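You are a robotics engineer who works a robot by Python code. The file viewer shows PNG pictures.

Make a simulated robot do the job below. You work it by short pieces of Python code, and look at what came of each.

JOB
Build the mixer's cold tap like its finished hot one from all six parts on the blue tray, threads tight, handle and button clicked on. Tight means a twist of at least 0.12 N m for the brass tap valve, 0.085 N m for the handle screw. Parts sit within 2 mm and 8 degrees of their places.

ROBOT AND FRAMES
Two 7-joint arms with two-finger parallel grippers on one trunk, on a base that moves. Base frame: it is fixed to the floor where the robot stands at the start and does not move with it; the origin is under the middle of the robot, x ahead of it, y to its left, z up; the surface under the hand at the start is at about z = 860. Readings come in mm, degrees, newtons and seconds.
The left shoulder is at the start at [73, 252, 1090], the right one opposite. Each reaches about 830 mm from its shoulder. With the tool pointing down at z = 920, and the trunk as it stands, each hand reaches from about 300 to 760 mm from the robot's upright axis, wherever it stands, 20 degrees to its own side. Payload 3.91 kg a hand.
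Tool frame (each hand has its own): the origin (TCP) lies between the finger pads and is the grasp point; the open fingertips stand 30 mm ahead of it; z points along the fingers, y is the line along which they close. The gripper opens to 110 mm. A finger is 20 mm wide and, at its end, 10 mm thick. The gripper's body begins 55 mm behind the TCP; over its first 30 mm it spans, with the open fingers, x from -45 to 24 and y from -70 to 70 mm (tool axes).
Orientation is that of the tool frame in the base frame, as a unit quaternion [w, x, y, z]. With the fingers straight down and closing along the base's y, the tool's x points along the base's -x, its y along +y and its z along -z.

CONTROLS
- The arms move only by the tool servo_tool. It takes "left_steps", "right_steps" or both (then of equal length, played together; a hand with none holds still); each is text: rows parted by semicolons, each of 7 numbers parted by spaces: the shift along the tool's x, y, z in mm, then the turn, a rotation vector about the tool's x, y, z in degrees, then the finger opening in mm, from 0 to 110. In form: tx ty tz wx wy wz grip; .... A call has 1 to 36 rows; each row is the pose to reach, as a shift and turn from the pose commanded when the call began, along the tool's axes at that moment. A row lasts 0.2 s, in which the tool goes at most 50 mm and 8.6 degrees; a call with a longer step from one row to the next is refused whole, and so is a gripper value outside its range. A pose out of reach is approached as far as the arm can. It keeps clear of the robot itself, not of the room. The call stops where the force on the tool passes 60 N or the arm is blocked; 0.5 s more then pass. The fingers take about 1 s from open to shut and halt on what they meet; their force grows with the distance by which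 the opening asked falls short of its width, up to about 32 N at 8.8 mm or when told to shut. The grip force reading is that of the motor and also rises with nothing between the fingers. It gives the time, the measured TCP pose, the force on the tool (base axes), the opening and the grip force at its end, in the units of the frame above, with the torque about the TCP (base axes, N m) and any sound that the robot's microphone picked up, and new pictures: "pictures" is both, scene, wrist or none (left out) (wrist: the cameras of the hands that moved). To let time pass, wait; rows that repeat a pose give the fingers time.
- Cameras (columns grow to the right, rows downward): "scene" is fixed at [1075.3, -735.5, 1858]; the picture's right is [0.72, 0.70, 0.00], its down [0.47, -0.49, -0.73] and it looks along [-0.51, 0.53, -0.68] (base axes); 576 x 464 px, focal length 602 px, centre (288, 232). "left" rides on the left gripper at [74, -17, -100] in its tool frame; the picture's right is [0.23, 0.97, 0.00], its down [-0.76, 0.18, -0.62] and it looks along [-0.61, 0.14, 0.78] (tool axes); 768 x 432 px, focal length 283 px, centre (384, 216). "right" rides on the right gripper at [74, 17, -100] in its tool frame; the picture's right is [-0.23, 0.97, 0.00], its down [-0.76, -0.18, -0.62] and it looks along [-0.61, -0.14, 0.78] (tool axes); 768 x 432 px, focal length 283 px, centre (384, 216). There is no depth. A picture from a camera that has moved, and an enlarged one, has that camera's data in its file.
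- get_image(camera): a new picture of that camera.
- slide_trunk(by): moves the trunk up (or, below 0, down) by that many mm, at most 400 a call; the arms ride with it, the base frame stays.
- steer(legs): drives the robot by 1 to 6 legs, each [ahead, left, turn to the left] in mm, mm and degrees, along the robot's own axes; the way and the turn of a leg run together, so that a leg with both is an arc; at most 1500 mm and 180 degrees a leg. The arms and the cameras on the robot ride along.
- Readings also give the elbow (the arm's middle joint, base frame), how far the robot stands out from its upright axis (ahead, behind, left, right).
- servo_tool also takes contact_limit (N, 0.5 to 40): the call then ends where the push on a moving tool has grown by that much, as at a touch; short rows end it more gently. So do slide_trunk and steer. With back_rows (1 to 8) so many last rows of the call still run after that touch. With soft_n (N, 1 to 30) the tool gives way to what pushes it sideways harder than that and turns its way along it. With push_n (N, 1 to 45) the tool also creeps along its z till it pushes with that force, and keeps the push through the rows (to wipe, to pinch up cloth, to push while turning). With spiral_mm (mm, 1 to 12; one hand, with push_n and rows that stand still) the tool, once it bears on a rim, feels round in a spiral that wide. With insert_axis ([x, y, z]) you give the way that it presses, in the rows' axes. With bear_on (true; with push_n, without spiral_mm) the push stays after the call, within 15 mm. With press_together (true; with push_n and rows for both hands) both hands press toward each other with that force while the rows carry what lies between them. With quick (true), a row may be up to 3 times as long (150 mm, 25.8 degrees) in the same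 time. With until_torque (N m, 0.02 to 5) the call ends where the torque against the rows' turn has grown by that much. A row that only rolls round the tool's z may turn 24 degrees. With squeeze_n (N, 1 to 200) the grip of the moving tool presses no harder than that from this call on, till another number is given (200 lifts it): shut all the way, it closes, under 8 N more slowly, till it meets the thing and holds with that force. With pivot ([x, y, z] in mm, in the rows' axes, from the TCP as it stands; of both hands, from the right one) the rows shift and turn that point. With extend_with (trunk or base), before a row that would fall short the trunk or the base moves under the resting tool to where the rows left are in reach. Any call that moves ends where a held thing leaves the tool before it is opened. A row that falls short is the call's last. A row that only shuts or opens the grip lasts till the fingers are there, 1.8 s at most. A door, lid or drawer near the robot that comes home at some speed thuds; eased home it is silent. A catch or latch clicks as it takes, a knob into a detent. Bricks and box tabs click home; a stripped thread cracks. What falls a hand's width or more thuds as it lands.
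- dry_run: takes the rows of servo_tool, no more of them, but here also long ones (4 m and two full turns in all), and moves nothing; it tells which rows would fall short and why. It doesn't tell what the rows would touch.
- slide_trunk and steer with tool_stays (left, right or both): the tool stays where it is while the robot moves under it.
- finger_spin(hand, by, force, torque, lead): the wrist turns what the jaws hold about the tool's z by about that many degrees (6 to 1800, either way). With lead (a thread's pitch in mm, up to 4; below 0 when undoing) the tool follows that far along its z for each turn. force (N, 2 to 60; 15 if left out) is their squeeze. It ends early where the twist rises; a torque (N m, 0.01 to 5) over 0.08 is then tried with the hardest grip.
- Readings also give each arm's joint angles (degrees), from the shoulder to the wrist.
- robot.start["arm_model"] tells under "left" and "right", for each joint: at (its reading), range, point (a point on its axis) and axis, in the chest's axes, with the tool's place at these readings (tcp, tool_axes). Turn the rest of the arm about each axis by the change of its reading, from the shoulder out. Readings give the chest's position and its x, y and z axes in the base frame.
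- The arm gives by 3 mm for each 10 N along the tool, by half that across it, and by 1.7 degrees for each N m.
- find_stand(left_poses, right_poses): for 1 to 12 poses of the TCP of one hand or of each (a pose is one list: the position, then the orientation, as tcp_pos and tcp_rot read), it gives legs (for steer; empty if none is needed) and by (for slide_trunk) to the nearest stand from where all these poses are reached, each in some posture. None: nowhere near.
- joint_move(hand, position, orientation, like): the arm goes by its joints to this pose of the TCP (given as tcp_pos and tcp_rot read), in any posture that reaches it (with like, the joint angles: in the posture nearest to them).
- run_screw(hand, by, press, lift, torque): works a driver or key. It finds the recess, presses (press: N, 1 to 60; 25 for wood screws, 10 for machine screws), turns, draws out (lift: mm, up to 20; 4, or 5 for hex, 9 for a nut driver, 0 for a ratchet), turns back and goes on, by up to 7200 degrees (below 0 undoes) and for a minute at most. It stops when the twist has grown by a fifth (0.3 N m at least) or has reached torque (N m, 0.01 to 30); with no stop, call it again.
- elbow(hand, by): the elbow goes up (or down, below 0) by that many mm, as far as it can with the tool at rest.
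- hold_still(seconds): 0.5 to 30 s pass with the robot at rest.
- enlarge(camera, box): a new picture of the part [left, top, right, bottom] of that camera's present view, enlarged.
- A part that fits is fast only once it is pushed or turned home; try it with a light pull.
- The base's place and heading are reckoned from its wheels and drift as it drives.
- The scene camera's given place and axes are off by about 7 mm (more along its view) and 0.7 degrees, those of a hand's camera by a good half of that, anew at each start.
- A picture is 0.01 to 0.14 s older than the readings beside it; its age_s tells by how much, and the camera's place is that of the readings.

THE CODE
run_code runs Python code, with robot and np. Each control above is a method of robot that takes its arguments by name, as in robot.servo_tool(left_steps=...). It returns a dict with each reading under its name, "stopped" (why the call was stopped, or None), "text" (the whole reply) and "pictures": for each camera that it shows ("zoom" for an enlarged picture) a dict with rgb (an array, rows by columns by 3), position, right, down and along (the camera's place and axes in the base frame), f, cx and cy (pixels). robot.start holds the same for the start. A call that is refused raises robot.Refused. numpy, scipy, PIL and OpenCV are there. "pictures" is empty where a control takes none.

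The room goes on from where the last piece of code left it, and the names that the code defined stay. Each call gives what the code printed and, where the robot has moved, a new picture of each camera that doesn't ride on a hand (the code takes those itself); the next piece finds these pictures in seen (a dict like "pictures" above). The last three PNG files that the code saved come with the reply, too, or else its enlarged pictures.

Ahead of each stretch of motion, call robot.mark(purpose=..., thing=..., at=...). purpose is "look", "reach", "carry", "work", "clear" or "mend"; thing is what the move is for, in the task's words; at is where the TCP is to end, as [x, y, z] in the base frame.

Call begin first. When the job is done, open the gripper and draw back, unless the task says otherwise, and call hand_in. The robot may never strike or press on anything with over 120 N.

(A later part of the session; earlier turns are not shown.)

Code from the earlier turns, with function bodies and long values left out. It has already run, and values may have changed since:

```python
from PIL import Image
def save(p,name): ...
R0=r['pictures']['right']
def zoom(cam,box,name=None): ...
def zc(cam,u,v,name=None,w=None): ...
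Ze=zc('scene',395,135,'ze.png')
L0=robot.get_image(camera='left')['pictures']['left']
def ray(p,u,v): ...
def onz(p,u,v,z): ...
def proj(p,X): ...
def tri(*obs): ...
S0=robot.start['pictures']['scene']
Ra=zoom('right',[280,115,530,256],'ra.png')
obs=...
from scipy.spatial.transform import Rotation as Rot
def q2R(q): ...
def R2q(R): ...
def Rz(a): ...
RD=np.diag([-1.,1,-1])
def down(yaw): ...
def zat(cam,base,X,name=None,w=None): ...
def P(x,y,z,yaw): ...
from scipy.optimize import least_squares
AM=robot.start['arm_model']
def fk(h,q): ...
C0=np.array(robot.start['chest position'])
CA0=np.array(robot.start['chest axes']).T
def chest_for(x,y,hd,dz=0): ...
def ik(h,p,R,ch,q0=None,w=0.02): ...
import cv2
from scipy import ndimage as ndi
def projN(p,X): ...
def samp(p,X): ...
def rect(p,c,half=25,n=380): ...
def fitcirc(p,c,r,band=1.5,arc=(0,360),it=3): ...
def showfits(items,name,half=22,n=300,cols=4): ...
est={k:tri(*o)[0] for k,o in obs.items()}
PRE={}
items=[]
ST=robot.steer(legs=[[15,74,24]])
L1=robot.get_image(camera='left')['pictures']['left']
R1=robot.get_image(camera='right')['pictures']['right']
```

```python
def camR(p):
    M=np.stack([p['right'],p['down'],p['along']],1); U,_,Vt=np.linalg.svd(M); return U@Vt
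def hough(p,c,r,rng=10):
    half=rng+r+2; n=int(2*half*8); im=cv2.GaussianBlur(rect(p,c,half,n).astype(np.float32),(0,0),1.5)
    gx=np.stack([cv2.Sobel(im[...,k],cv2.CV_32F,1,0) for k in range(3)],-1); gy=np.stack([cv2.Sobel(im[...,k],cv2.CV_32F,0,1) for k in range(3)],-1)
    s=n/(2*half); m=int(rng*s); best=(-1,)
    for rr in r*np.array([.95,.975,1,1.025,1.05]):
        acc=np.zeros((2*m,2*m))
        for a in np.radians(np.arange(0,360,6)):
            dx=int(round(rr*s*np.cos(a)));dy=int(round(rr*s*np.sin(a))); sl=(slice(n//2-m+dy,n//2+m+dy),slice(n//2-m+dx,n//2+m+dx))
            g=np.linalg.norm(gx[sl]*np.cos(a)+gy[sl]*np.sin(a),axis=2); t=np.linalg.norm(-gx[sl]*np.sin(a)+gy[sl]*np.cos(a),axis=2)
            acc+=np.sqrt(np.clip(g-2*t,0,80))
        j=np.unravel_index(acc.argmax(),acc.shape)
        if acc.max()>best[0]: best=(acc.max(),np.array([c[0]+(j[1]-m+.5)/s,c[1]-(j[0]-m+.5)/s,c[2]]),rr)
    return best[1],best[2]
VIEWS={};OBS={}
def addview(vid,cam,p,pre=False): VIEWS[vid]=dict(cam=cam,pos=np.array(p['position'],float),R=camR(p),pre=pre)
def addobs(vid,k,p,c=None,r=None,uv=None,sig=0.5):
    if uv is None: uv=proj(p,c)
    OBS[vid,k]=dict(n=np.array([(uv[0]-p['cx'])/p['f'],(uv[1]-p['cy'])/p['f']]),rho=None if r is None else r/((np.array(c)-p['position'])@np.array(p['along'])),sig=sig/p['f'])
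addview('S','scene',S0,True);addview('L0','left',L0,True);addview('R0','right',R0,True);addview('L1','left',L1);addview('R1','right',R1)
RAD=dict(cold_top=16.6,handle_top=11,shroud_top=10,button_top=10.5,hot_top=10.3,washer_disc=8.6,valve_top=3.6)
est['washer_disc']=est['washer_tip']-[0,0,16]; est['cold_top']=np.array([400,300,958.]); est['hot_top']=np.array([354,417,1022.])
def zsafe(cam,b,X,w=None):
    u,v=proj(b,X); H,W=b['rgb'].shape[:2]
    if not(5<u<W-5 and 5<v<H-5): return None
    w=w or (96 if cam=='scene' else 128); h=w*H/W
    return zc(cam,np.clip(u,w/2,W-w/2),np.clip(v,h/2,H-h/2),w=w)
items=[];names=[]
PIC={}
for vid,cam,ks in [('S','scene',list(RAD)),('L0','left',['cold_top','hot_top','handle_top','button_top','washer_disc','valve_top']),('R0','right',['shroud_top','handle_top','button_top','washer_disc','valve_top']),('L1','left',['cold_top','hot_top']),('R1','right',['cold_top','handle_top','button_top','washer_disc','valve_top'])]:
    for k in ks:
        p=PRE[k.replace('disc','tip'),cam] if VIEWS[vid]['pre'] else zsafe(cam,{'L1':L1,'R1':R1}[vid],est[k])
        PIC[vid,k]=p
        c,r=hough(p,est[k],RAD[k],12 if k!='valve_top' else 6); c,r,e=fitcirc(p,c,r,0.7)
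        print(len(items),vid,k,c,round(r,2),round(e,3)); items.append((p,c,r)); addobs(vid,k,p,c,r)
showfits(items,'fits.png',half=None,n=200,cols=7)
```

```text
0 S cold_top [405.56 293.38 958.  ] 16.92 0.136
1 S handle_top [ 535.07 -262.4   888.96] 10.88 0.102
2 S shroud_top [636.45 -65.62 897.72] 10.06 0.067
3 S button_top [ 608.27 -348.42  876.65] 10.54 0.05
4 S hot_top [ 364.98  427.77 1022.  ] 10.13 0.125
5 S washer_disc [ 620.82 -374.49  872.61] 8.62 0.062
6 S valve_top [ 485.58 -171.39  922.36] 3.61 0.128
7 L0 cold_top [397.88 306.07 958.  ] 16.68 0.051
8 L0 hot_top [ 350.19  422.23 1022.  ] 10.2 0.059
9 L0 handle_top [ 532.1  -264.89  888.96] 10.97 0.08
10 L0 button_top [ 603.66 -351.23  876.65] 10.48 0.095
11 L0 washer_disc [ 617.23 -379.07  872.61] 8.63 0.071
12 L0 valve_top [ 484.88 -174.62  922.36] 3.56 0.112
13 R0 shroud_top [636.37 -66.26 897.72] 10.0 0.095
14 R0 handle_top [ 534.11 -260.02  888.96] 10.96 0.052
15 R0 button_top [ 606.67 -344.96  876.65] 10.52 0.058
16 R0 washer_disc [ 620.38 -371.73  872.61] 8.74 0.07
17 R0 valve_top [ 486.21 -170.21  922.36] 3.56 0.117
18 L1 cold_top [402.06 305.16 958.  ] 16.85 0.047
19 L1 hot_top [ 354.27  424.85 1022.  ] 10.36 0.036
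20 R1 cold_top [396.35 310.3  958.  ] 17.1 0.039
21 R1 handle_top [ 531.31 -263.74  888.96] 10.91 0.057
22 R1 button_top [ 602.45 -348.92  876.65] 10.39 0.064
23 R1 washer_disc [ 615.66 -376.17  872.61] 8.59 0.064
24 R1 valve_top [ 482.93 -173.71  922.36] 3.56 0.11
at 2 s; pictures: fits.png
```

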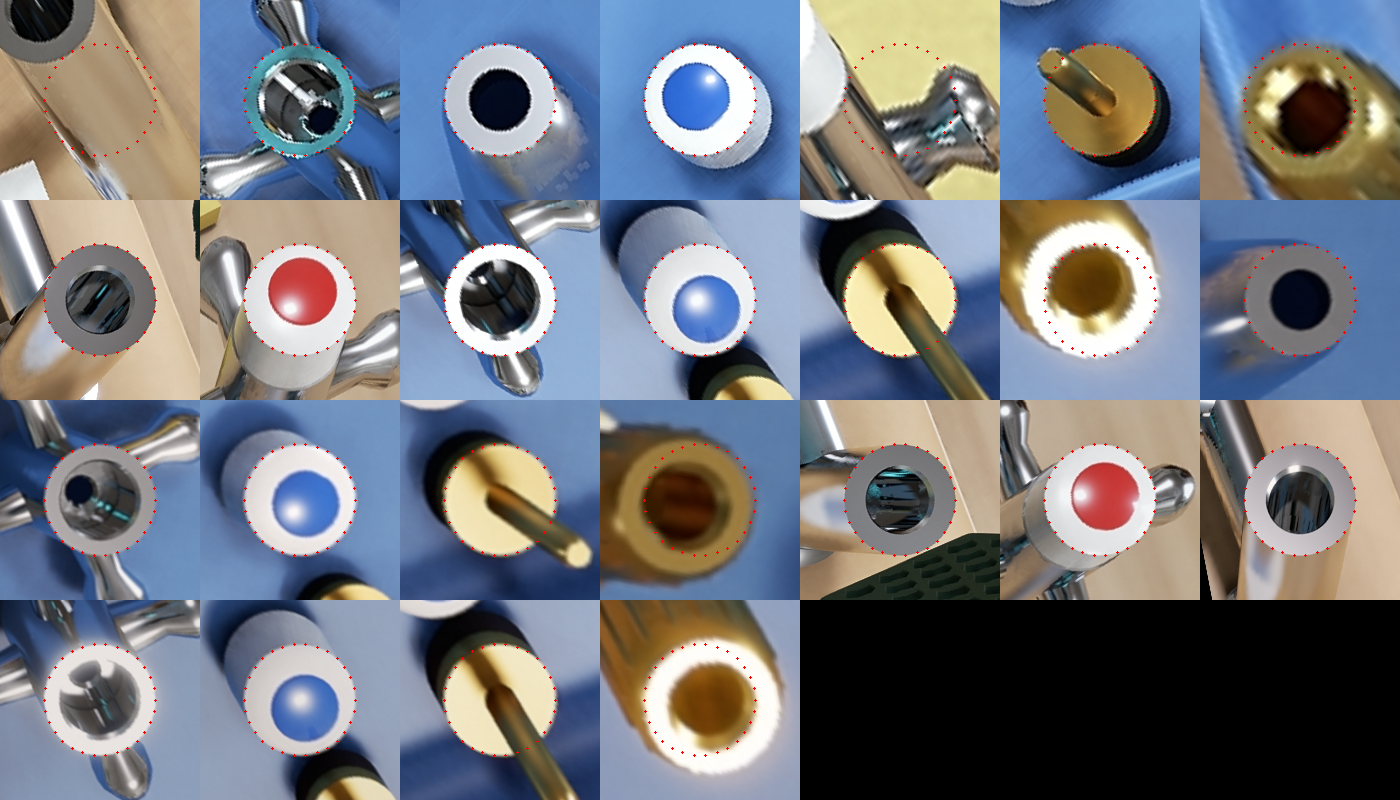

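```python
items2=[]
for k,(p,u,v) in [('cold_top',obs['cold_top'][0]),('hot_top',(Ze,312.5,94))]:
    c,r,e=fitcirc(PIC['S',k],onz(p,u,v,est[k][2]),17 if k=='cold_top' else 10.5,1.0); addobs('S',k,PIC['S',k],c,r); items2.append((PIC['S',k],c,r)); print(c,r,e)
for i,vid,(du,dv) in [(6,'S',(9,3)),(12,'L0',(-4,-3)),(17,'R0',(-12,1)),(24,'R1',(11,2))]:
    p,c,r=items[i]; s=r*1.8/100; c2=c+np.array([du*s,-dv*s,0]); addobs(vid,'valve_top',p,c2,None,sig=1.0); items2.append((p,c2,[2.5,4.2]))
for k in ['screw_top','washer_tip','driver_tip','driver_hole']:
    for vid,(p,u,v) in zip(['S','R0','L0'],obs[k]): addobs(vid,k,p,uv=(u+.5,v+.5),sig=1.5)
showfits(items2,'fits.png',half=None,n=200,cols=7)
CAL={c:np.zeros(6) for c in ['scene','left','right']}; ODO=np.zeros(3); VN={}
def truepose(V,cal,odo,vn=None):
    R=V['R']; pos=V['pos']+R@cal[:3]; R=R@Rot.from_rotvec(np.radians(cal[3:])).as_matrix()
    if vn is not None: pos=pos+vn[:3]; R=Rot.from_rotvec(np.radians(vn[3:])).as_matrix()@R
    if V['pre']: Q=Rz(odo[2]); pos=Q@pos+np.array([odo[0],odo[1],0]); R=Q@R
    return pos,R
EXTRA=[]
def bundle(verbose=True):
    global ODO
    ks=sorted({k for _,k in OBS}); vs=list(VIEWS); cams=list(CAL)
    x0=np.concatenate([CAL[c] for c in cams]+[ODO]+[VN.get(v,np.zeros(6)) for v in vs]+[np.r_[est[k],RAD.get(k,5)] for k in ks])
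    def un(x):
        cal={c:x[6*i:6*i+6] for i,c in enumerate(cams)}; odo=x[18:21]; vn={v:x[21+6*i:27+6*i] for i,v in enumerate(vs)}; o=21+6*len(vs)
        return cal,odo,vn,{k:x[o+4*i:o+4*i+4] for i,k in enumerate(ks)}
    def f(x):
        cal,odo,vn,F=un(x); res=[]
        T={v:truepose(VIEWS[v],cal[VIEWS[v]['cam']],odo,vn[v]) for v in vs}
        for (v,k),o in OBS.items():
            d=T[v][1].T@(F[k][:3]-T[v][0]); res+=list((d[:2]/d[2]-o['n'])/o['sig'])
            res.append(0 if o['rho'] is None else (F[k][3]-o['rho']*d[2])/0.07)
        for c in cams: res+=list(cal[c]/(np.array([5,5,8,.5,.5,.5])*(1 if c=='scene' else .55)))
        res+=list(odo/[2,2,.3])
        for v in vs: res+=list(vn[v]/np.array([.4,.4,.4,.04,.04,.04]))
        for k in ks: res.append((F[k][3]-RAD.get(k,5))/5); res+=list((F[k][:3]-est[k])/200)
        for g in EXTRA: res+=list(g(cal,F))
        return np.array(res)
    s=least_squares(f,x0,loss='soft_l1',f_scale=2.5); cal,odo,vn,F=un(s.x)
    sd=np.sqrt(np.diag(np.linalg.inv(s.jac.T@s.jac))); scal,sodo,_,sF=un(sd)
    CAL.update(cal); ODO=odo; VN.update(vn)
    for k in ks: est[k]=F[k][:3].copy(); RAD[k]=F[k][3]
    if verbose:
        print('cost',round(s.cost,1),'n',len(OBS))
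        for c in cams: print(c,cal[c],scal[c])
        print('odo',odo,sodo)
        for k in ks: print(k,F[k],sF[k][:3])
        for i,key in enumerate(OBS):
            if np.abs(s.fun[3*i:3*i+3]).max()>2.5: print('  big',key,s.fun[3*i:3*i+3])
def fix(p,cam,pre=None,vid=None):
    pos,R=truepose(dict(pos=np.array(p['position'],float),R=camR(p),pre=(cam=='scene') if pre is None else pre),CAL[cam],ODO,VN.get(vid))
    q=dict(p); q.update(position=pos,right=R[:,0],down=R[:,1],along=R[:,2]); return q
bundle()
```

```text
[386.99 321.69 958.  ] 17.083944039037956 0.11190103366626403
[ 338.84  440.92 1022.  ] 10.589654381310972 0.13502705087995626
cost 17.7 n 36
scene [ 3.14  2.92  4.69 -0.04 -0.14  0.58] [4.21 3.67 6.6  0.14 0.19 0.23]
left [ 0.79 -0.51 -4.15 -0.08  0.48 -0.01] [2.05 2.   2.84 0.18 0.16 0.15]
right [-0.86  0.64  0.84  0.15 -0.36  0.25] [1.92 1.99 2.78 0.17 0.16 0.15]
odo [-0.09  0.24 -0.61] [1.07 1.37 0.07]
button_top [ 602.48 -356.36  873.1    10.54] [3.47 3.44 3.66]
cold_top [398.68 306.97 959.09  16.91] [2.55 2.25 3.38]
driver_hole [ 539.19 -206.24  895.53    5.  ] [3.1  2.82 3.55]
driver_tip [ 718.16 -144.69  869.52    5.  ] [3.65 3.04 3.71]
handle_top [ 531.1  -269.49  885.68   11.  ] [3.14 3.01 3.57]
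hot_top [ 352.36  427.8  1020.75   10.48] [2.56 2.58 3.29]
screw_top [ 618.9  -248.4   878.24    5.  ] [3.39 3.08 3.63]
shroud_top [636.55 -76.67 895.11  10.02] [3.26 2.63 3.47]
valve_top [ 483.85 -178.36  919.39    3.6 ] [2.87 2.63 3.42]
washer_disc [ 614.99 -382.96  870.07    8.67] [3.54 3.57 3.69]
washer_tip [ 614.75 -382.75  885.93    5.  ] [3.54 3.57 3.66]
at 2 s; pictures: fits.png
```

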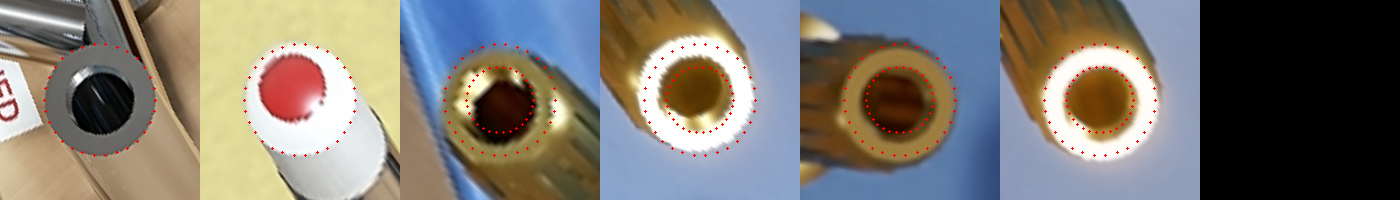

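```python
FR1=zc('right',275,200);FR2=zc('right',520,152)
FL1=zc('left',250,155);FL2=zc('left',490,203)
Image.fromarray(np.vstack([FR1['rgb'],FR2['rgb']])).save('fr.png')
Image.fromarray(np.vstack([FL1['rgb'],FL2['rgb']])).save('fl.png')
for h,ps in [('right',(FR1,FR2)),('left',(FL1,FL2))]:
    T=np.array(ST[h+'_tcp_pos']);R=q2R(ST[h+'_tcp_rot'])
    for p,s in zip(ps,(-1,1)):
        print(h,s,[proj(fix(p,h),T+R@np.array([x,55*s,30])) for x in (10,-10)])
```

```text
right -1 [array([439.71,  83.44]), array([533.48, 260.08])]
right 1 [array([254.63,  88.97]), array([252.34, 308.69])]
left -1 [array([543.82,  94.44]), array([542.92, 305.97])]
left 1 [array([347.74,  73.73]), array([256.5, 244.5])]
at 2 s; pictures: fr.png, fl.png
```

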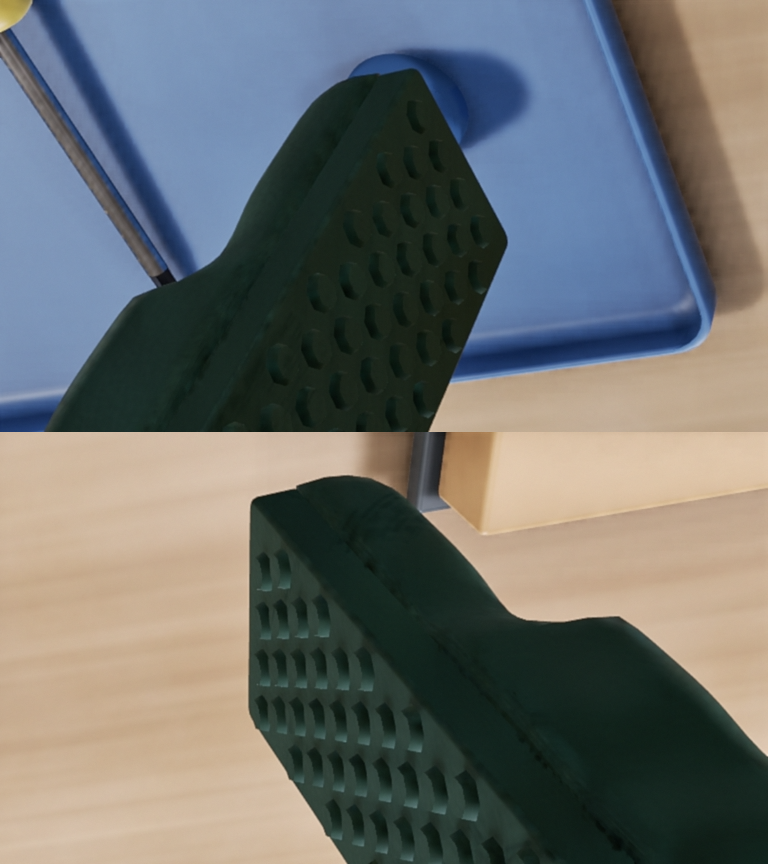

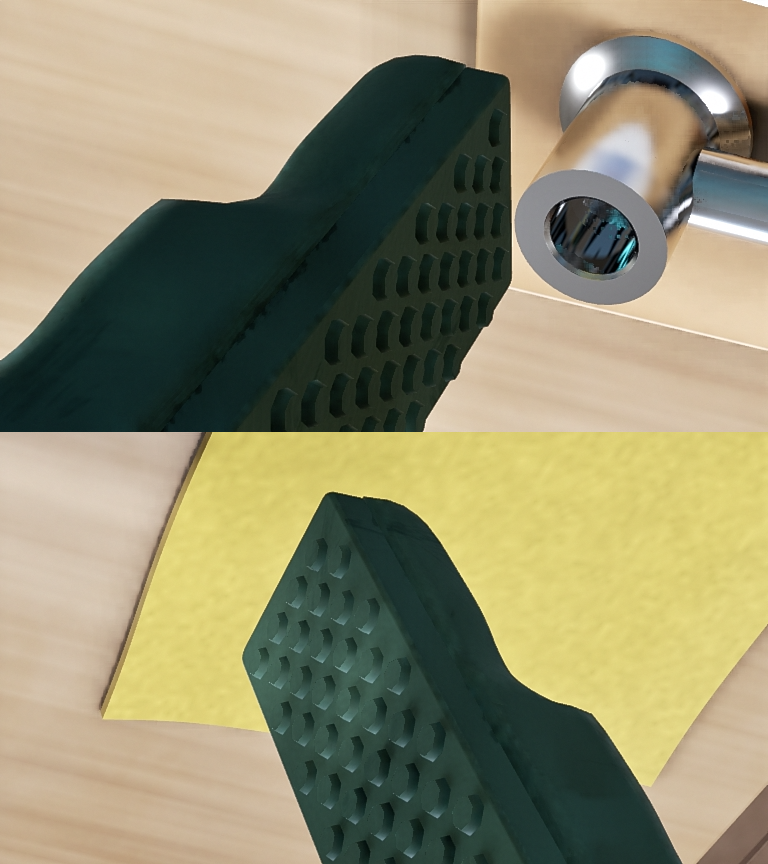

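```python
def nomcam(h):
    s=1 if h=='right' else -1; a=np.radians(13.19)*s; t=np.radians(38.57)
    right=np.array([-np.sin(a),np.cos(a),0]); along=np.array([-np.sin(t)*np.cos(a),-np.sin(t)*np.sin(a),np.cos(t)])
    return np.array([73.55,17.2*s,-100]),np.stack([right,np.cross(along,right),along],1)
FO=[('right',FR1,-1,1,417.5,67.5),('right',FR1,-1,-1,508.5,241.5),('right',FR2,1,1,251.5,66.5),('right',FR2,1,-1,249.5,280.5),
    ('left',FL1,-1,1,510.5,74.5),('left',FL1,-1,-1,512,281.5),('left',FL2,1,1,327.5,58.5),('left',FL2,1,-1,242,225.5)]
def toolcam(h,cal=None):
    pos,R=nomcam(h); return truepose(dict(pos=pos,R=R,pre=False),(cal or CAL)[h],None)
def fingerres(cal,F):
    out=[];J=[]
    for h,p,sy,sx,u,v in FO:
        pos,R=toolcam(h,cal); W=55.05 if h=='right' else 54.85
        def pr(w,dl,zt):
            d=R.T@(np.array([sx*w,sy*(W+dl),zt])-pos); return d[:2]/d[2]*p['f']+[p['cx'],p['cy']]
        b=pr(10,.7,30); out+=list((b-[u,v])/1.5); J.append(np.stack([pr(10.3,.7,30)-b,pr(10,1.1,30)-b,pr(10,.7,30.4)-b],1)/1.5)
    out=np.array(out);J=np.vstack(J); a=-np.linalg.solve(J.T@J+np.eye(3),J.T@out)
    return np.r_[out+J@a,a]
EXTRA[:]=[fingerres]; bundle(); print(fingerres(CAL,None))
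def tfix(p,h):
    pos,R=toolcam(h); q=dict(p); q.update(position=pos,right=R[:,0],down=R[:,1],along=R[:,2]); return q
ch=(np.array(ST['chest position']),np.array(ST['chest axes']).T)
for h,p,yaw in [('right',(615,-383,912),-20),('right',(615,-383,912),0),('right',(615,-383,912),-40),('right',(484,-178,920),21),('right',(580,-192,900),19),('right',(399,307,1000),-20),('right',(399,307,1080),0),('left',(200,500,1150),-30),('left',(200,500,1150),0)]:
    q,e=ik(h,p,down(yaw),ch); print(h,p,yaw,q.round(0),round(e,1),ch[0]+ch[1]@fk(h,q)[2][3])
```

```text
cost 20.9 n 36
scene [ 3.37  4.54 -2.68 -0.05 -0.06  0.54] [3.92 2.72 3.36 0.12 0.17 0.16]
left [ 2.06  1.88 -3.83 -0.05  0.48 -0.  ] [0.31 0.47 1.06 0.14 0.1  0.05]
right [-0.89  2.78  1.35  0.17 -0.34  0.26] [0.35 0.51 1.02 0.16 0.12 0.05]
odo [-0.36 -0.37 -0.6 ] [0.55 0.75 0.06]
button_top [ 605.76 -358.14  871.59   10.6 ] [1.29 1.25 1.67]
cold_top [400.75 309.1  958.1   17.01] [1.   0.61 1.36]
driver_hole [ 542.12 -207.19  894.14    5.  ] [1.18 1.01 1.57]
driver_tip [ 722.03 -145.22  868.06    5.  ] [1.55 1.33 1.83]
handle_top [ 533.99 -270.82  884.24   11.06] [1.13 1.03 1.56]
hot_top [ 354.15  430.63 1020.19   10.54] [0.99 0.78 1.43]
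screw_top [ 622.25 -249.55  876.76    5.  ] [1.34 1.15 1.64]
shroud_top [639.97 -76.84 893.8   10.08] [1.27 0.97 1.46]
valve_top [ 486.47 -179.2   918.13    3.6 ] [1.   0.83 1.44]
washer_disc [ 618.34 -384.88  868.55    8.72] [1.33 1.31 1.7 ]
washer_tip [ 618.08 -384.69  884.5     5.  ] [1.37 1.34 1.73]
[-0.54  0.46  0.65 -0.45 -0.14 -0.53  0.02  0.57 -0.11  0.19  0.14 -0.28
  0.45  0.26 -0.4  -0.13 -1.05  0.27  0.15]
right (615, -383, 912) -20 [  96.   94.  -65.   84.  -88.   90. -146.] 0.0 [ 309.77 -428.51 1098.87]
right (615, -383, 912) 0 [  96.   94.  -65.   84.  -88.   90. -166.] 0.0 [ 309.77 -428.51 1098.92]
right (615, -383, 912) -40 [  97.   94.  -66.   84.  -88.   90. -126.] 0.0 [ 309.78 -428.52 1098.47]
right (484, -178, 920) 21 [  77.   96.  -45.  131.  -85.   89. -141.] 0.0 [ 305.36 -429.63 1114.57]
right (580, -192, 900) 19 [ 103.   85.  -71.  110.  -91.   92. -150.] 0.0 [ 354.74 -402.76 1080.38]
right (399, 307, 1000) -20 [138.   5. -93.  88. -73.  89. -54.] 0.0 [ 458.33    4.1  1185.53]
right (399, 307, 1080) 0 [145.   4. -90.  81. -66.  95. -77.] 0.0 [ 440.21    3.84 1229.04]
left (200, 500, 1150) -30 [ 157.   64.  -84.  117.  125. -115.    9.] 0.0 [ -27.01  650.41 1194.66]
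left (200, 500, 1150) 0 [ 157.   64.  -84.  117.  125. -115.   39.] 0.0 [ -27.02  650.41 1194.66]
at 2 s; pictures: none, as the robot has not moved
```

```python
from scipy.spatial.transform import Slerp
def Ry(a): return Rot.from_euler('y',a,degrees=True).as_matrix()
def Rx(a): return Rot.from_euler('x',a,degrees=True).as_matrix()
def pose(h):
    p=robot.get_image(camera=h)['pictures'][h]; cp,cR=nomcam(h)
    R=Rot.from_matrix([camR(p)@cR.T,camR(p)@cR.T,q2R(ST[h+'_tcp_rot'])]).mean().as_matrix()
    return 0.5*(np.array(p['position'])-R@cp+np.array(ST[h+'_tcp_pos'])),R
GRIP={'left':110.,'right':110.}
def plan(p0,R0_,g0,wps,win=2.5,wmax=8.0):
    # wps: (pos,R,grip,v mm/row); returns poses per row
    K=20; Ps=[np.array(p0,float)];Qs=[Rot.from_matrix(R0_).as_quat()];Gs=[g0]; Rp=R0_
    for p,R,g,v in wps:
        p=np.array(p,float); a=Ps[-1]; ga=Gs[-1]; rv=Rot.from_matrix(R@Rp.T).as_rotvec()
        n=max(1,int(np.ceil(K*max(np.linalg.norm(p-a)/v,np.degrees(np.linalg.norm(rv))/wmax))))
        for t in np.arange(1,n+1)/n:
            q=(Rot.from_rotvec(rv*t)*Rot.from_matrix(Rp)).as_quat(); q=q if q@Qs[-1]>0 else -q
            Ps.append(a+(p-a)*t);Qs.append(q);Gs.append(ga+(g-ga)*t)
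        Rp=R
    A=np.c_[Ps,Qs,Gs]; w=max(1,int(win*K)); A=np.vstack([A[:1]]*(w-1)+[A]+[A[-1:]]*(w-1))
    A=np.stack([np.convolve(A[:,i],np.ones(w)/w,'valid') for i in range(8)],1)
    n=max(1,int(np.ceil((len(A)-1)/K))); ts=np.arange(1,n+1)/n*(len(A)-1)
    B=np.stack([np.interp(ts,np.arange(len(A)),A[:,i]) for i in range(8)],1)
    return [(b[:3],Rot.from_quat(b[3:7]).as_matrix(),b[7]) for b in B]
def torows(p0,R0_,L):
    return '; '.join(' '.join('%.3f'%x for x in np.r_[R0_.T@(p-p0),np.degrees(Rot.from_matrix(R0_.T@R).as_rotvec()),np.clip(g,0,110)]) for p,R,g in L)
def brief(r,hs=('right',)):
    print('t',r['time'],'stopped:',r['stopped'])
    for h in hs: print(h,r[h+'_tcp_pos'],r[h+'_tcp_rot'],'F',r[h+'_contact_force'],'T',r[h+'_ft_torque'],'w',r[h+'_width'],'gf',r[h+'_grip_force'],'q',r[h+'_joint angles'])
    for l in r['text'].split('\n'):
        if not l.startswith(('time','left_tcp','right_tcp','left_contact','right_contact','left_ft','right_ft','left_w','right_w','left_grip_f','right_grip_f','left_j','right_j','left_e','right_e','trunk t','robot x','stands','chest')): print('  >',l)
def go(left=None,right=None,dry=False,win=2.5,tail=None,**kw):
    global ST
    W={h:w for h,w in (('left',left),('right',right)) if w is not None}; PL={};P0={}
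    for h,w in W.items():
        P0[h]=pose(h); PL[h]=plan(*P0[h],GRIP[h],w,win)
        for g in (tail or []): PL[h].append((PL[h][-1][0],PL[h][-1][1],g))
    n=max(len(v) for v in PL.values())
    args={h+'_steps':torows(*P0[h],PL[h]+[PL[h][-1]]*(n-len(PL[h]))) for h in W}
    if dry: print(n,'rows',robot.dry_run(**args)['text']); return
    ST=robot.servo_tool(**args,**kw)
    for h in W: GRIP[h]=PL[h][-1][2]
    brief(ST,list(W)); return ST
def rows(h,L,**kw):
    # L: rows of (dx,dy,dz in base axes, roll about tool z, grip)
    global ST
    p0,R=pose(h)
    s='; '.join(' '.join('%.3f'%x for x in np.r_[R.T@np.array(l[:3],float),0,0,l[3],l[4]]) for l in L)
    ST=robot.servo_tool(**{h+'_steps':s},**kw); GRIP[h]=L[-1][4]; brief(ST,[h]); return ST
LPARK=(np.array([215,465,1160.]),Rz(-25)@Ry(-27)@RD)
print(LPARK[1])
go(left=[(*LPARK,110,15)],right=[([600,-350,1010],down(-20),30,45),([618.2,-384.8,938],down(-20),22,25)],dry=True)
# tray rim: rectify three views at trial heights
ims=[]
for z in (872,878):
    ims.append(np.hstack([rect(fix(PIC[v,'washer_disc'],VIEWS[v]['cam'],VIEWS[v]['pre'],v),[618,-385,z],50,350) for v in ('S','R0','R1')]))
Image.fromarray(np.vstack(ims)).save('rim.png')
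# side elevation of the valve
def elev(p,c,z0,z1,half=20,s=10):
    d=np.array(c[:2])-p['position'][:2]; d/=np.linalg.norm(d); e=np.array([d[1],-d[0]])
    a=(np.arange(int(2*half*s))+.5)/s-half; z=z1-(np.arange(int((z1-z0)*s))+.5)/s
    X=np.stack(np.broadcast_arrays(c[0]+e[0]*a[None,:],c[1]+e[1]*a[None,:],z[:,None]),-1)
    im=np.ascontiguousarray(samp(p,X).clip(0,255).astype(np.uint8))
    for zz in range(int(np.ceil(z0/5)*5),int(z1)+1,5):
        y=int((z1-zz)*s); cv2.line(im,(0,y),(25,y),(255,0,0),1); cv2.putText(im,str(zz),(0,y-2),0,0.4,(255,0,0),1)
        cv2.circle(im,(int(half*s),y),1,(255,0,0),-1)
    return im
Image.fromarray(np.hstack([elev(fix(PIC[v,'valve_top'],VIEWS[v]['cam'],VIEWS[v]['pre'],v),est['valve_top'],850,925) for v in ('S','L0','R1')])).save('elev.png')
```

```text
[[-0.81  0.42  0.41]
 [ 0.38  0.91 -0.19]
 [-0.45  0.   -0.89]]
17 rows every row is in reach
at 2 s; pictures: scene, rim.png, elev.png
```

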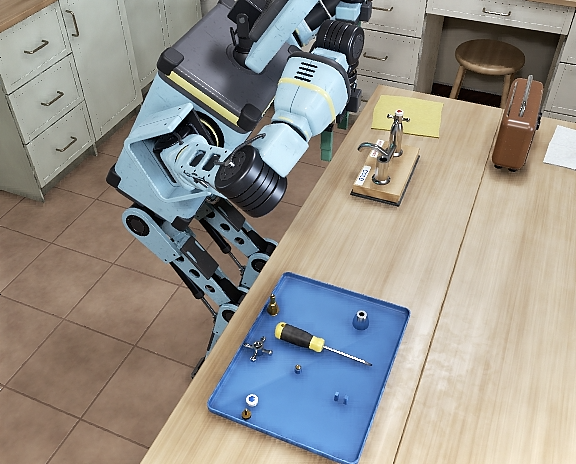

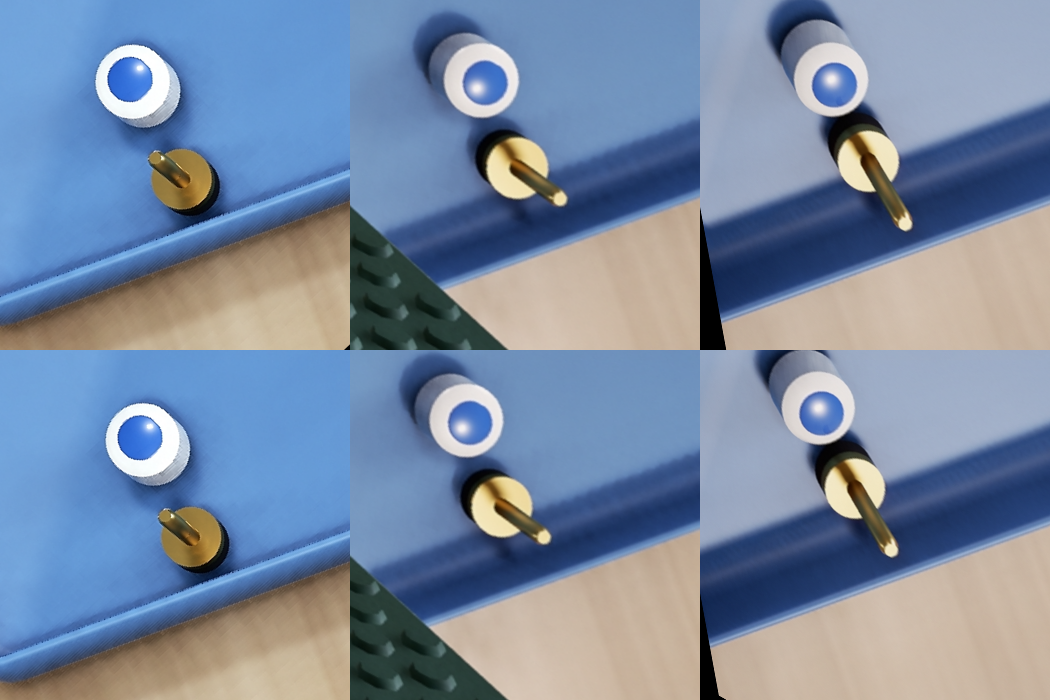

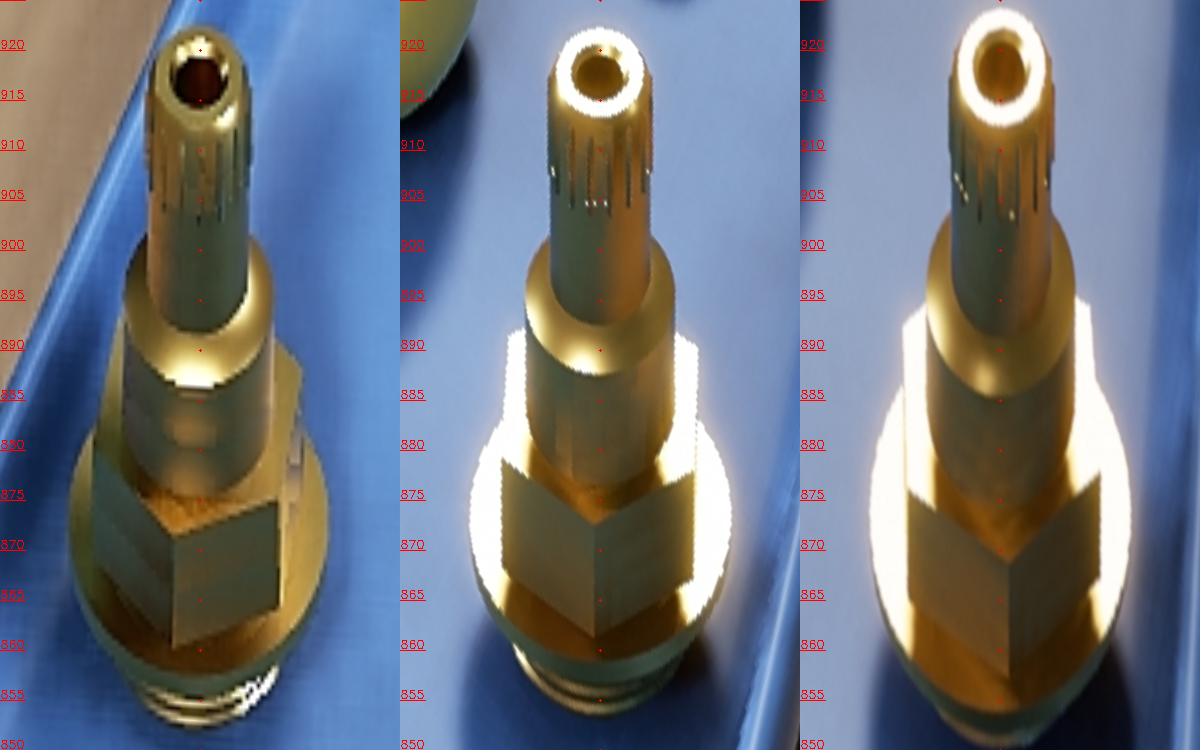

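```python
robot.mark(purpose='reach',thing='tap washer',at=[618,-385,908])
go(left=[(*LPARK,110,15)],right=[([600,-350,1010],down(-20),30,45),([618.2,-384.8,932],down(-20),22,25)])
def snap(h,vid=None,name=None):
    p=robot.get_image(camera=h)['pictures'][h]
    if vid: addview(vid,h,p)
    if name: save(p,name)
    return p
R2=snap('right','R2');L2=snap('left','L2')
Image.fromarray(np.vstack([R2['rgb'],L2['rgb']])).save('both.png')
a=zsafe('right',fix(R2,'right'),est['washer_disc']+[0,0,8]); b=zsafe('left',fix(L2,'left'),est['cold_top'])
Image.fromarray(np.vstack([a['rgb'],b['rgb']])).save('zz.png')
print(pose('right'))
```

```text
t 5.7 stopped: None
left [214.8, 465.0, 1159.3] [0.227, 0.209, 0.95, -0.05] F [-0.3, -0.2, -0.2] T [-0.02, 0.01, -0.02] w 109.7 gf 0.2 q [136.6, 70.8, -55.3, 127.0, 119.9, -98.1, 18.1]
right [618.9, -385.3, 931.5] [-0.001, 0.173, 0.985, -0.001] F [0.6, -0.2, 0.5] T [0.0, -0.02, 0.02] w 24.1 gf 0.1 q [135.1, 93.1, -98.2, 82.8, -91.7, 96.3, -146.4]
  > left joints allow a turn about the tool's z of: [200.0, -160.0]
  > right joints allow a turn about the tool's z of: [310.0, -20.0]
(array([ 618.88, -384.96,  930.43]), array([[-0.94,  0.34, -0.  ],
       [ 0.34,  0.94, -0.  ],
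       [-0.  , -0.  , -1.  ]]))
at 6 s; pictures: scene, both.png, zz.png
```

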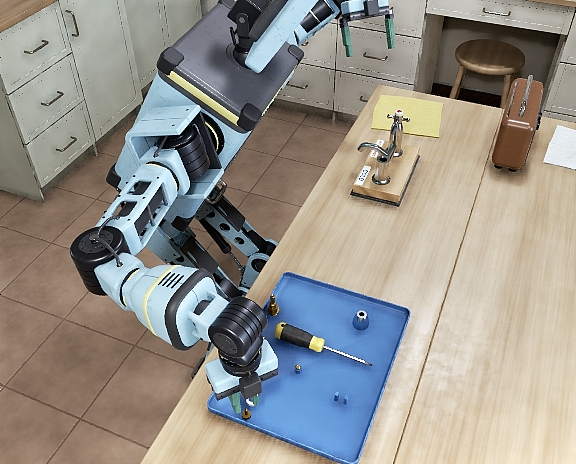

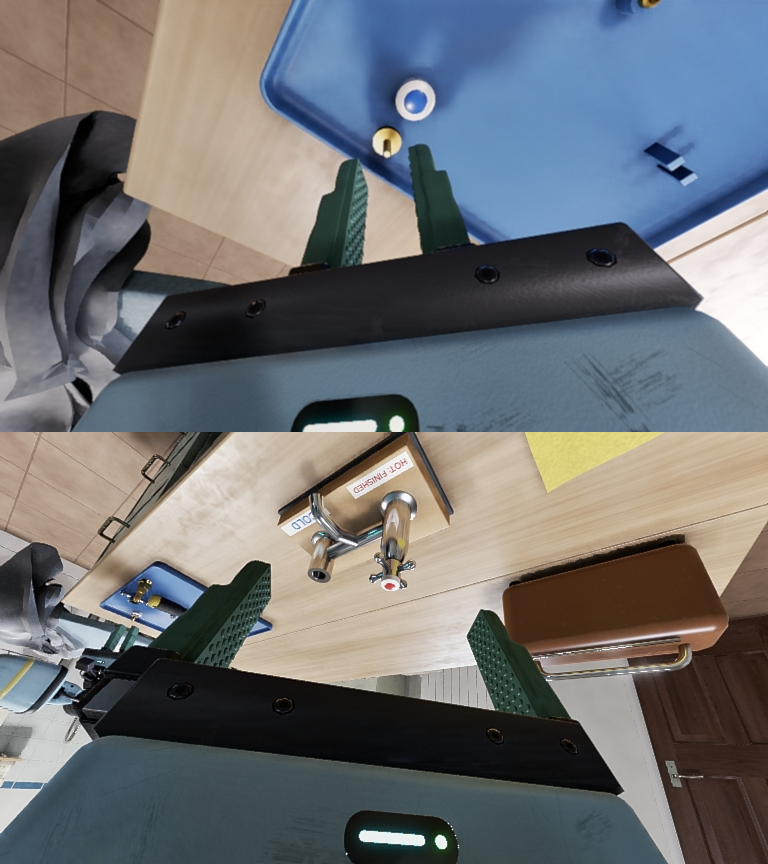

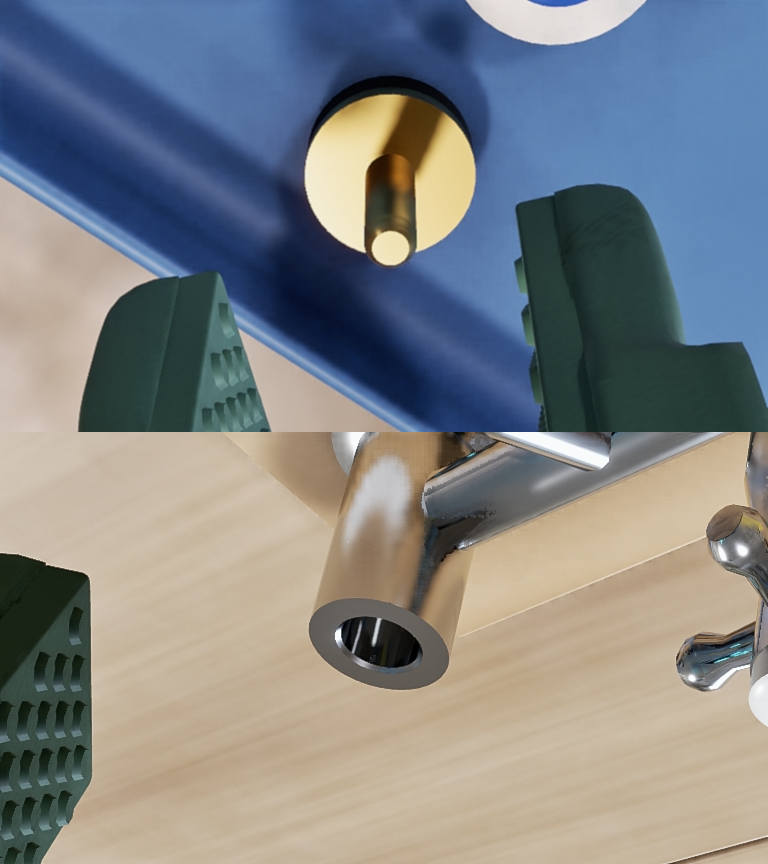

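```python
def snap(h,vid=None,name=None):
    p=robot.get_image(camera=h)['pictures'][h]
    if vid:
        T,R=pose(h); cp,cR=nomcam(h); VIEWS[vid]=dict(cam=h,pos=T+R@cp,R=R@cR,pre=False,T=T,TR=R)
    if name: save(p,name)
    return p
def vfix(p,vid):
    V=VIEWS[vid]; pos,R=truepose(V,CAL[V['cam']],ODO,VN.get(vid))
    q=dict(p); q.update(position=pos,right=R[:,0],down=R[:,1],along=R[:,2]); return q
def vtool(vid):
    V=VIEWS[vid]; pos,R=truepose(V,np.zeros(6),ODO,VN.get(vid)); cp,cR=nomcam(V['cam']); R=R@cR.T; return pos-R@cp,R
def observe(h,vid,ks,rng=3):
    b=snap(h,vid); out=[]
    for k in ks:
        p=vfix(zsafe(h,vfix(b,vid),est[k]),vid); PIC[vid,k]=p
        c,r=hough(p,est[k],RAD[k],rng); c,r,e=fitcirc(p,c,r,0.6); print(vid,k,c,c-est[k],round(r,2),round(e,3))
        addobs(vid,k,p,c,r); out.append((p,c,r))
    return out
it=observe('right','R2',['washer_disc','button_top'])+observe('left','L2',['cold_top','hot_top'])
addobs('R2','washer_tip',a,uv=(391,247.5),sig=1.0)
showfits(it,'fits.png',half=None,n=250)
bundle(); print(vtool('R2')[0],VN['R2'],VN['L2'])
def fkpose(h):
    p,R,_=fk(h,ST[h+'_joint angles']); CA=np.array(ST['chest axes']).T; return np.array(ST['chest position'])+CA@p
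print(fkpose('right'),ST['chest position'])
```

```text
R2 washer_disc [ 618.41 -384.74  868.55] [0.07 0.15 0.  ] 8.68 0.019
R2 button_top [ 605.79 -358.06  871.59] [0.02 0.09 0.  ] 10.52 0.015
L2 cold_top [400.04 308.85 958.1 ] [-0.7  -0.24  0.  ] 16.94 0.054
L2 hot_top [ 353.83  430.13 1020.19] [-0.32 -0.51  0.  ] 10.54 0.025
cost 22.2 n 41
scene [ 2.98  4.96 -3.09 -0.03 -0.04  0.48] [3.75 2.61 2.22 0.11 0.17 0.13]
left [ 1.92  1.81 -3.82 -0.07  0.53  0.01] [0.19 0.35 0.76 0.1  0.06 0.05]
right [-1.02  2.85  1.39  0.2  -0.3   0.26] [0.21 0.36 0.73 0.1  0.07 0.05]
odo [-0.46 -0.58 -0.59] [0.46 0.64 0.05]
button_top [ 605.93 -358.1   871.01   10.6 ] [0.53 0.43 1.02]
cold_top [400.49 309.13 958.18  16.99] [0.52 0.35 0.74]
driver_hole [ 542.2  -207.14  893.7     5.  ] [0.61 0.51 1.07]
driver_tip [ 722.14 -144.94  867.65    5.  ] [0.82 0.83 1.41]
handle_top [ 534.11 -270.81  883.73   11.07] [0.49 0.39 0.97]
hot_top [ 353.81  430.45 1020.51   10.53] [0.55 0.36 0.68]
screw_top [ 622.39 -249.45  876.29    5.  ] [0.67 0.54 1.12]
shroud_top [639.99 -76.62 893.47  10.08] [0.55 0.46 0.95]
valve_top [ 486.52 -179.17  917.73    3.6 ] [0.46 0.38 0.94]
washer_disc [ 618.58 -384.87  867.95    8.72] [0.57 0.47 1.06]
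washer_tip [ 618.44 -384.76  884.01    5.  ] [0.59 0.49 1.1 ]
[ 618.85 -384.97  930.46] [-0.03  0.    0.03  0.    0.   -0.  ] [ 0.08  0.11  0.1  -0.   -0.01  0.01]
[ 617.41 -384.58  930.74] [48.3, 96.1, 1099.3]
at 6 s; pictures: fits.png
```

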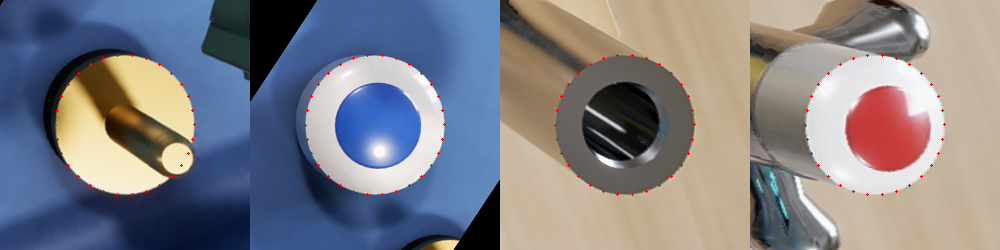

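```python
go(right=[([618.5,-384.85,907.0],down(-20),16,12)],win=1.5,tail=[0,0],squeeze_n=15)
def handzoom(h,X=(0,0,35),name=None,w=128):
    b=tfix(robot.get_image(camera=h)['pictures'][h],h); u,v=proj(b,X); return tfix(zc(h,u,v,name,w),h)
a=handzoom('right',name='a.png'); print(pose('right')[0])
b=zsafe('scene',fix(S0,'scene'),est['washer_tip']); save(b,'b.png')
```

```text
t 7.7 stopped: None
right [619.0, -384.9, 907.8] [0.001, 0.173, 0.985, 0.002] F [0.7, -0.3, -0.4] T [0.05, 0.03, -0.01] w 3.9 gf 14.1 q [132.5, 93.6, -99.7, 83.2, -90.9, 92.0, -146.4]
  > left_mean force: [-0.13, -0.29, 0.04]
  > right_mean force: [0.28, 0.15, 0.19]
  > right joints allow a turn about the tool's z of: [310.0, -20.0]
[ 618.86 -385.44  907.16]
at 8 s; pictures: scene, a.png, b.png
```

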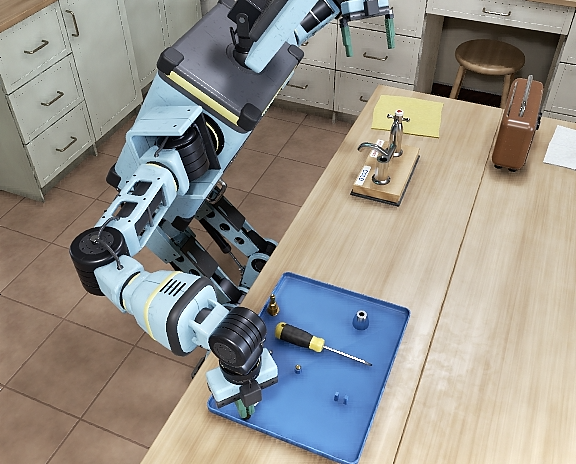

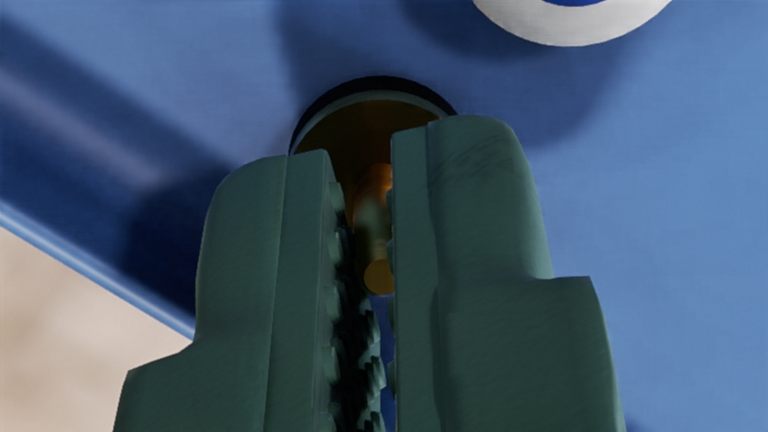

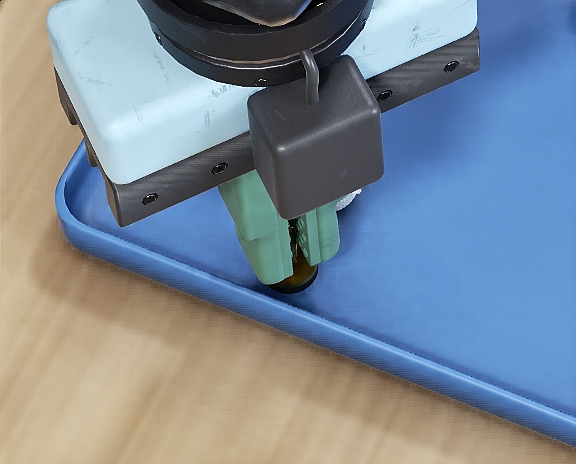

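```python
A_w0=a
robot.mark(purpose='carry',thing='tap washer',at=[400.5,309,990])
go(right=[([618.5,-384.9,940],down(-20),0,22),([595,-310,1020],down(-20),0,45),([400.5,309.1,1045],down(-20),0,47),([400.5,309.1,1014],down(-20),0,15)])
b=snap('right','R3'); a=zsafe('right',vfix(b,'R3'),est['cold_top']+[0,0,10]); PIC['R3','cold_top']=a
l=zsafe('left',vfix(L2,'L2'),est['cold_top']+[0,0,10]); s=zsafe('scene',fix(S0,'scene'),est['cold_top']+[0,0,10])
Image.fromarray(np.vstack([a['rgb'],l['rgb']])).save('zz.png'); save(s,'s.png'); print(pose('right')[0],pose('left')[0])
```

```text
t 12.7 stopped: None
right [402.3, 312.0, 1015.0] [-0.001, 0.173, 0.985, -0.001] F [0.3, -0.5, 0.2] T [-0.02, 0.08, -0.03] w 3.9 gf 15.3 q [139.5, 3.9, -93.4, 85.3, -70.7, 89.7, -55.3]
  > right joints allow a turn about the tool's z of: [250.0, -120.0]
[ 402.31  311.56 1014.23] [ 214.82  465.27 1159.43]
at 13 s; pictures: scene, zz.png, s.png
```

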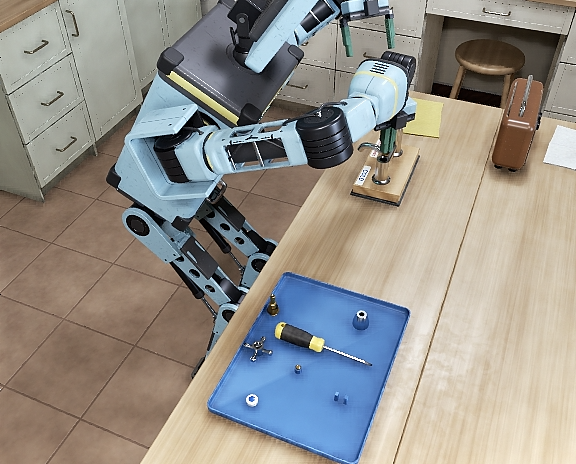

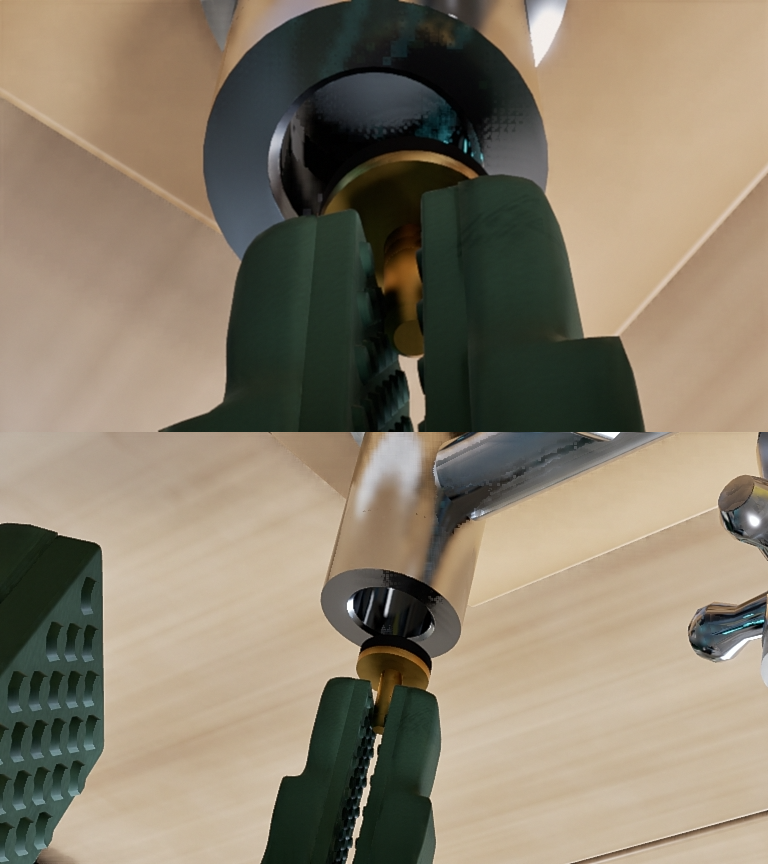

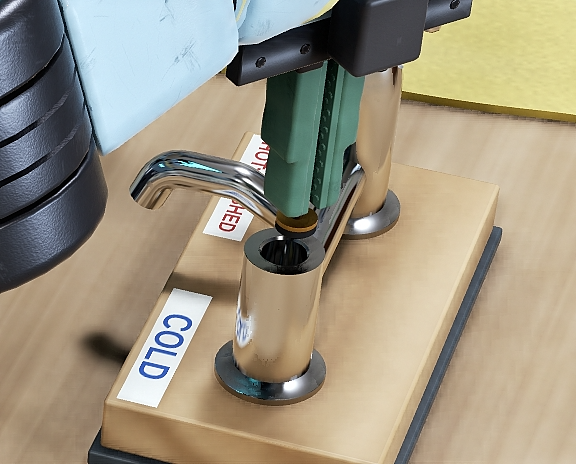

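```python
p=vfix(a,'R3')
c,r,e=fitcirc(p,est['cold_top'],17,1.5,arc=(60,270)); print('cold in R3',c,r,e); it=[(p,c,r)]
addobs('R3','cold_top',p,c,r,sig=1.0)
c2,r2,e2=fitcirc(p,c,10.2,0.8,arc=(70,260)); print('bore',c2,r2,e2)
bundle(False); print(est['cold_top'],vtool('R3')[0],VN['R3'],CAL)
T,R=vtool('R3'); W=T+R@np.array([0,0,39.1])
p=vfix(a,'R3'); cw,rw,e=fitcirc(p,W,8.7,0.6,arc=(100,225)); print('washer R',cw,rw,e); it.append((p,cw,rw))
pl=vfix(l,'L2'); cl,rl=hough(pl,W,8.7,2); cl,rl,e=fitcirc(pl,cl,8.7,0.5); print('washer L',cl,rl,e); it.append((pl,cl,rl))
ps=vfix(s,'S'); it.append((ps,W,8.7))
c3,r3,e=fitcirc(pl,est['cold_top'],17,1.0); print('cold L',c3,r3)
print(W, tri((p,*proj(p,cw)),(pl,*proj(pl,cl))))
showfits(it,'fits.png',half=None,n=330)
```

```text
cold in R3 [400.01 308.42 958.18] 17.017205977573557 0.02114065641659124
bore [399.57 308.75 958.18] 9.484115424951291 0.022978447351444053
[400.14 308.9  958.42] [ 402.56  311.91 1014.19] [ 0.24  0.33 -0.04  0.01 -0.01  0.  ] {'scene': array([ 3.08,  5.04, -2.64, -0.02, -0.05,  0.49]), 'left': array([ 1.94,  1.87, -3.99, -0.05,  0.52, -0.  ]), 'right': array([-1.01,  2.92,  1.23,  0.22, -0.3 ,  0.24])}
washer R [402.26 311.71 975.09] 8.827780745866638 0.02758898458902781
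washer L [402.22 311.86 975.09] 8.646456601515059 0.06621433631556783
cold L [400.18 308.84 958.42] 16.941768202604635
[402.5  311.86 975.09] (array([402.34, 311.72, 974.96]), array([0.06, 0.06]))
at 13 s; pictures: fits.png
```

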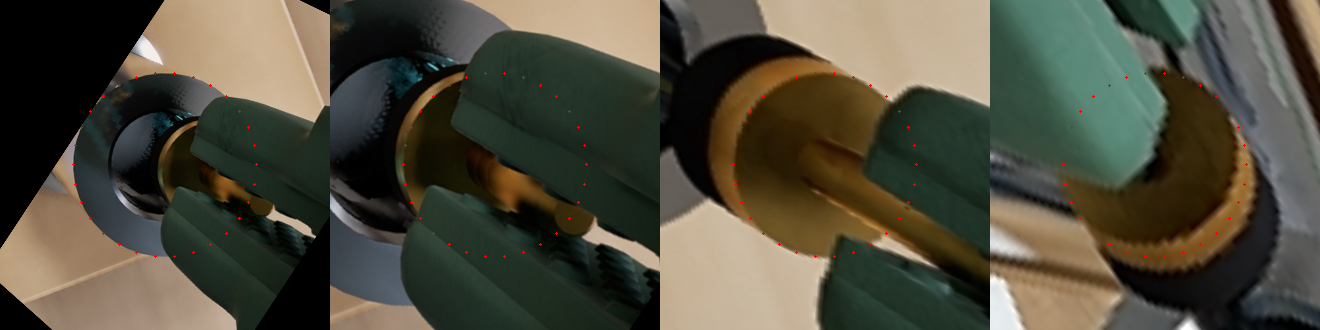

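```python
rows('right',[(-2.2,-2.85,-z,0,0) for z in (3,7,10,13,16,18,20,21.5,23,24,25)],contact_limit=3)
def tapviews(dz=10,vid=None):
    b=snap('right',vid or 'tmp'); X=est['cold_top']+[0,0,dz]
    a=vfix(zsafe('right',vfix(b,vid or 'tmp'),X),vid or 'tmp'); VIEWS.pop('tmp',None)
    l=vfix(zsafe('left',vfix(L2,'L2'),X),'L2'); s=vfix(zsafe('scene',fix(S0,'scene'),X),'S')
    Image.fromarray(np.vstack([a['rgb'],l['rgb']])).save('zz.png'); save(s,'s.png'); print('tcp',pose('right')[0]); return a,l,s
a,l,s=tapviews(3)
```

```text
t 15.1 stopped: None
right [400.3, 309.4, 992.1] [-0.001, 0.173, 0.985, -0.001] F [-0.5, 0.2, 0.4] T [0.05, 0.0, -0.01] w 3.9 gf 14.0 q [137.5, 4.5, -94.7, 87.8, -72.7, 87.6, -53.9]
  > right joints allow a turn about the tool's z of: [250.0, -120.0]
tcp [401.06 308.97 991.19]
at 15 s; pictures: scene, zz.png, s.png
```

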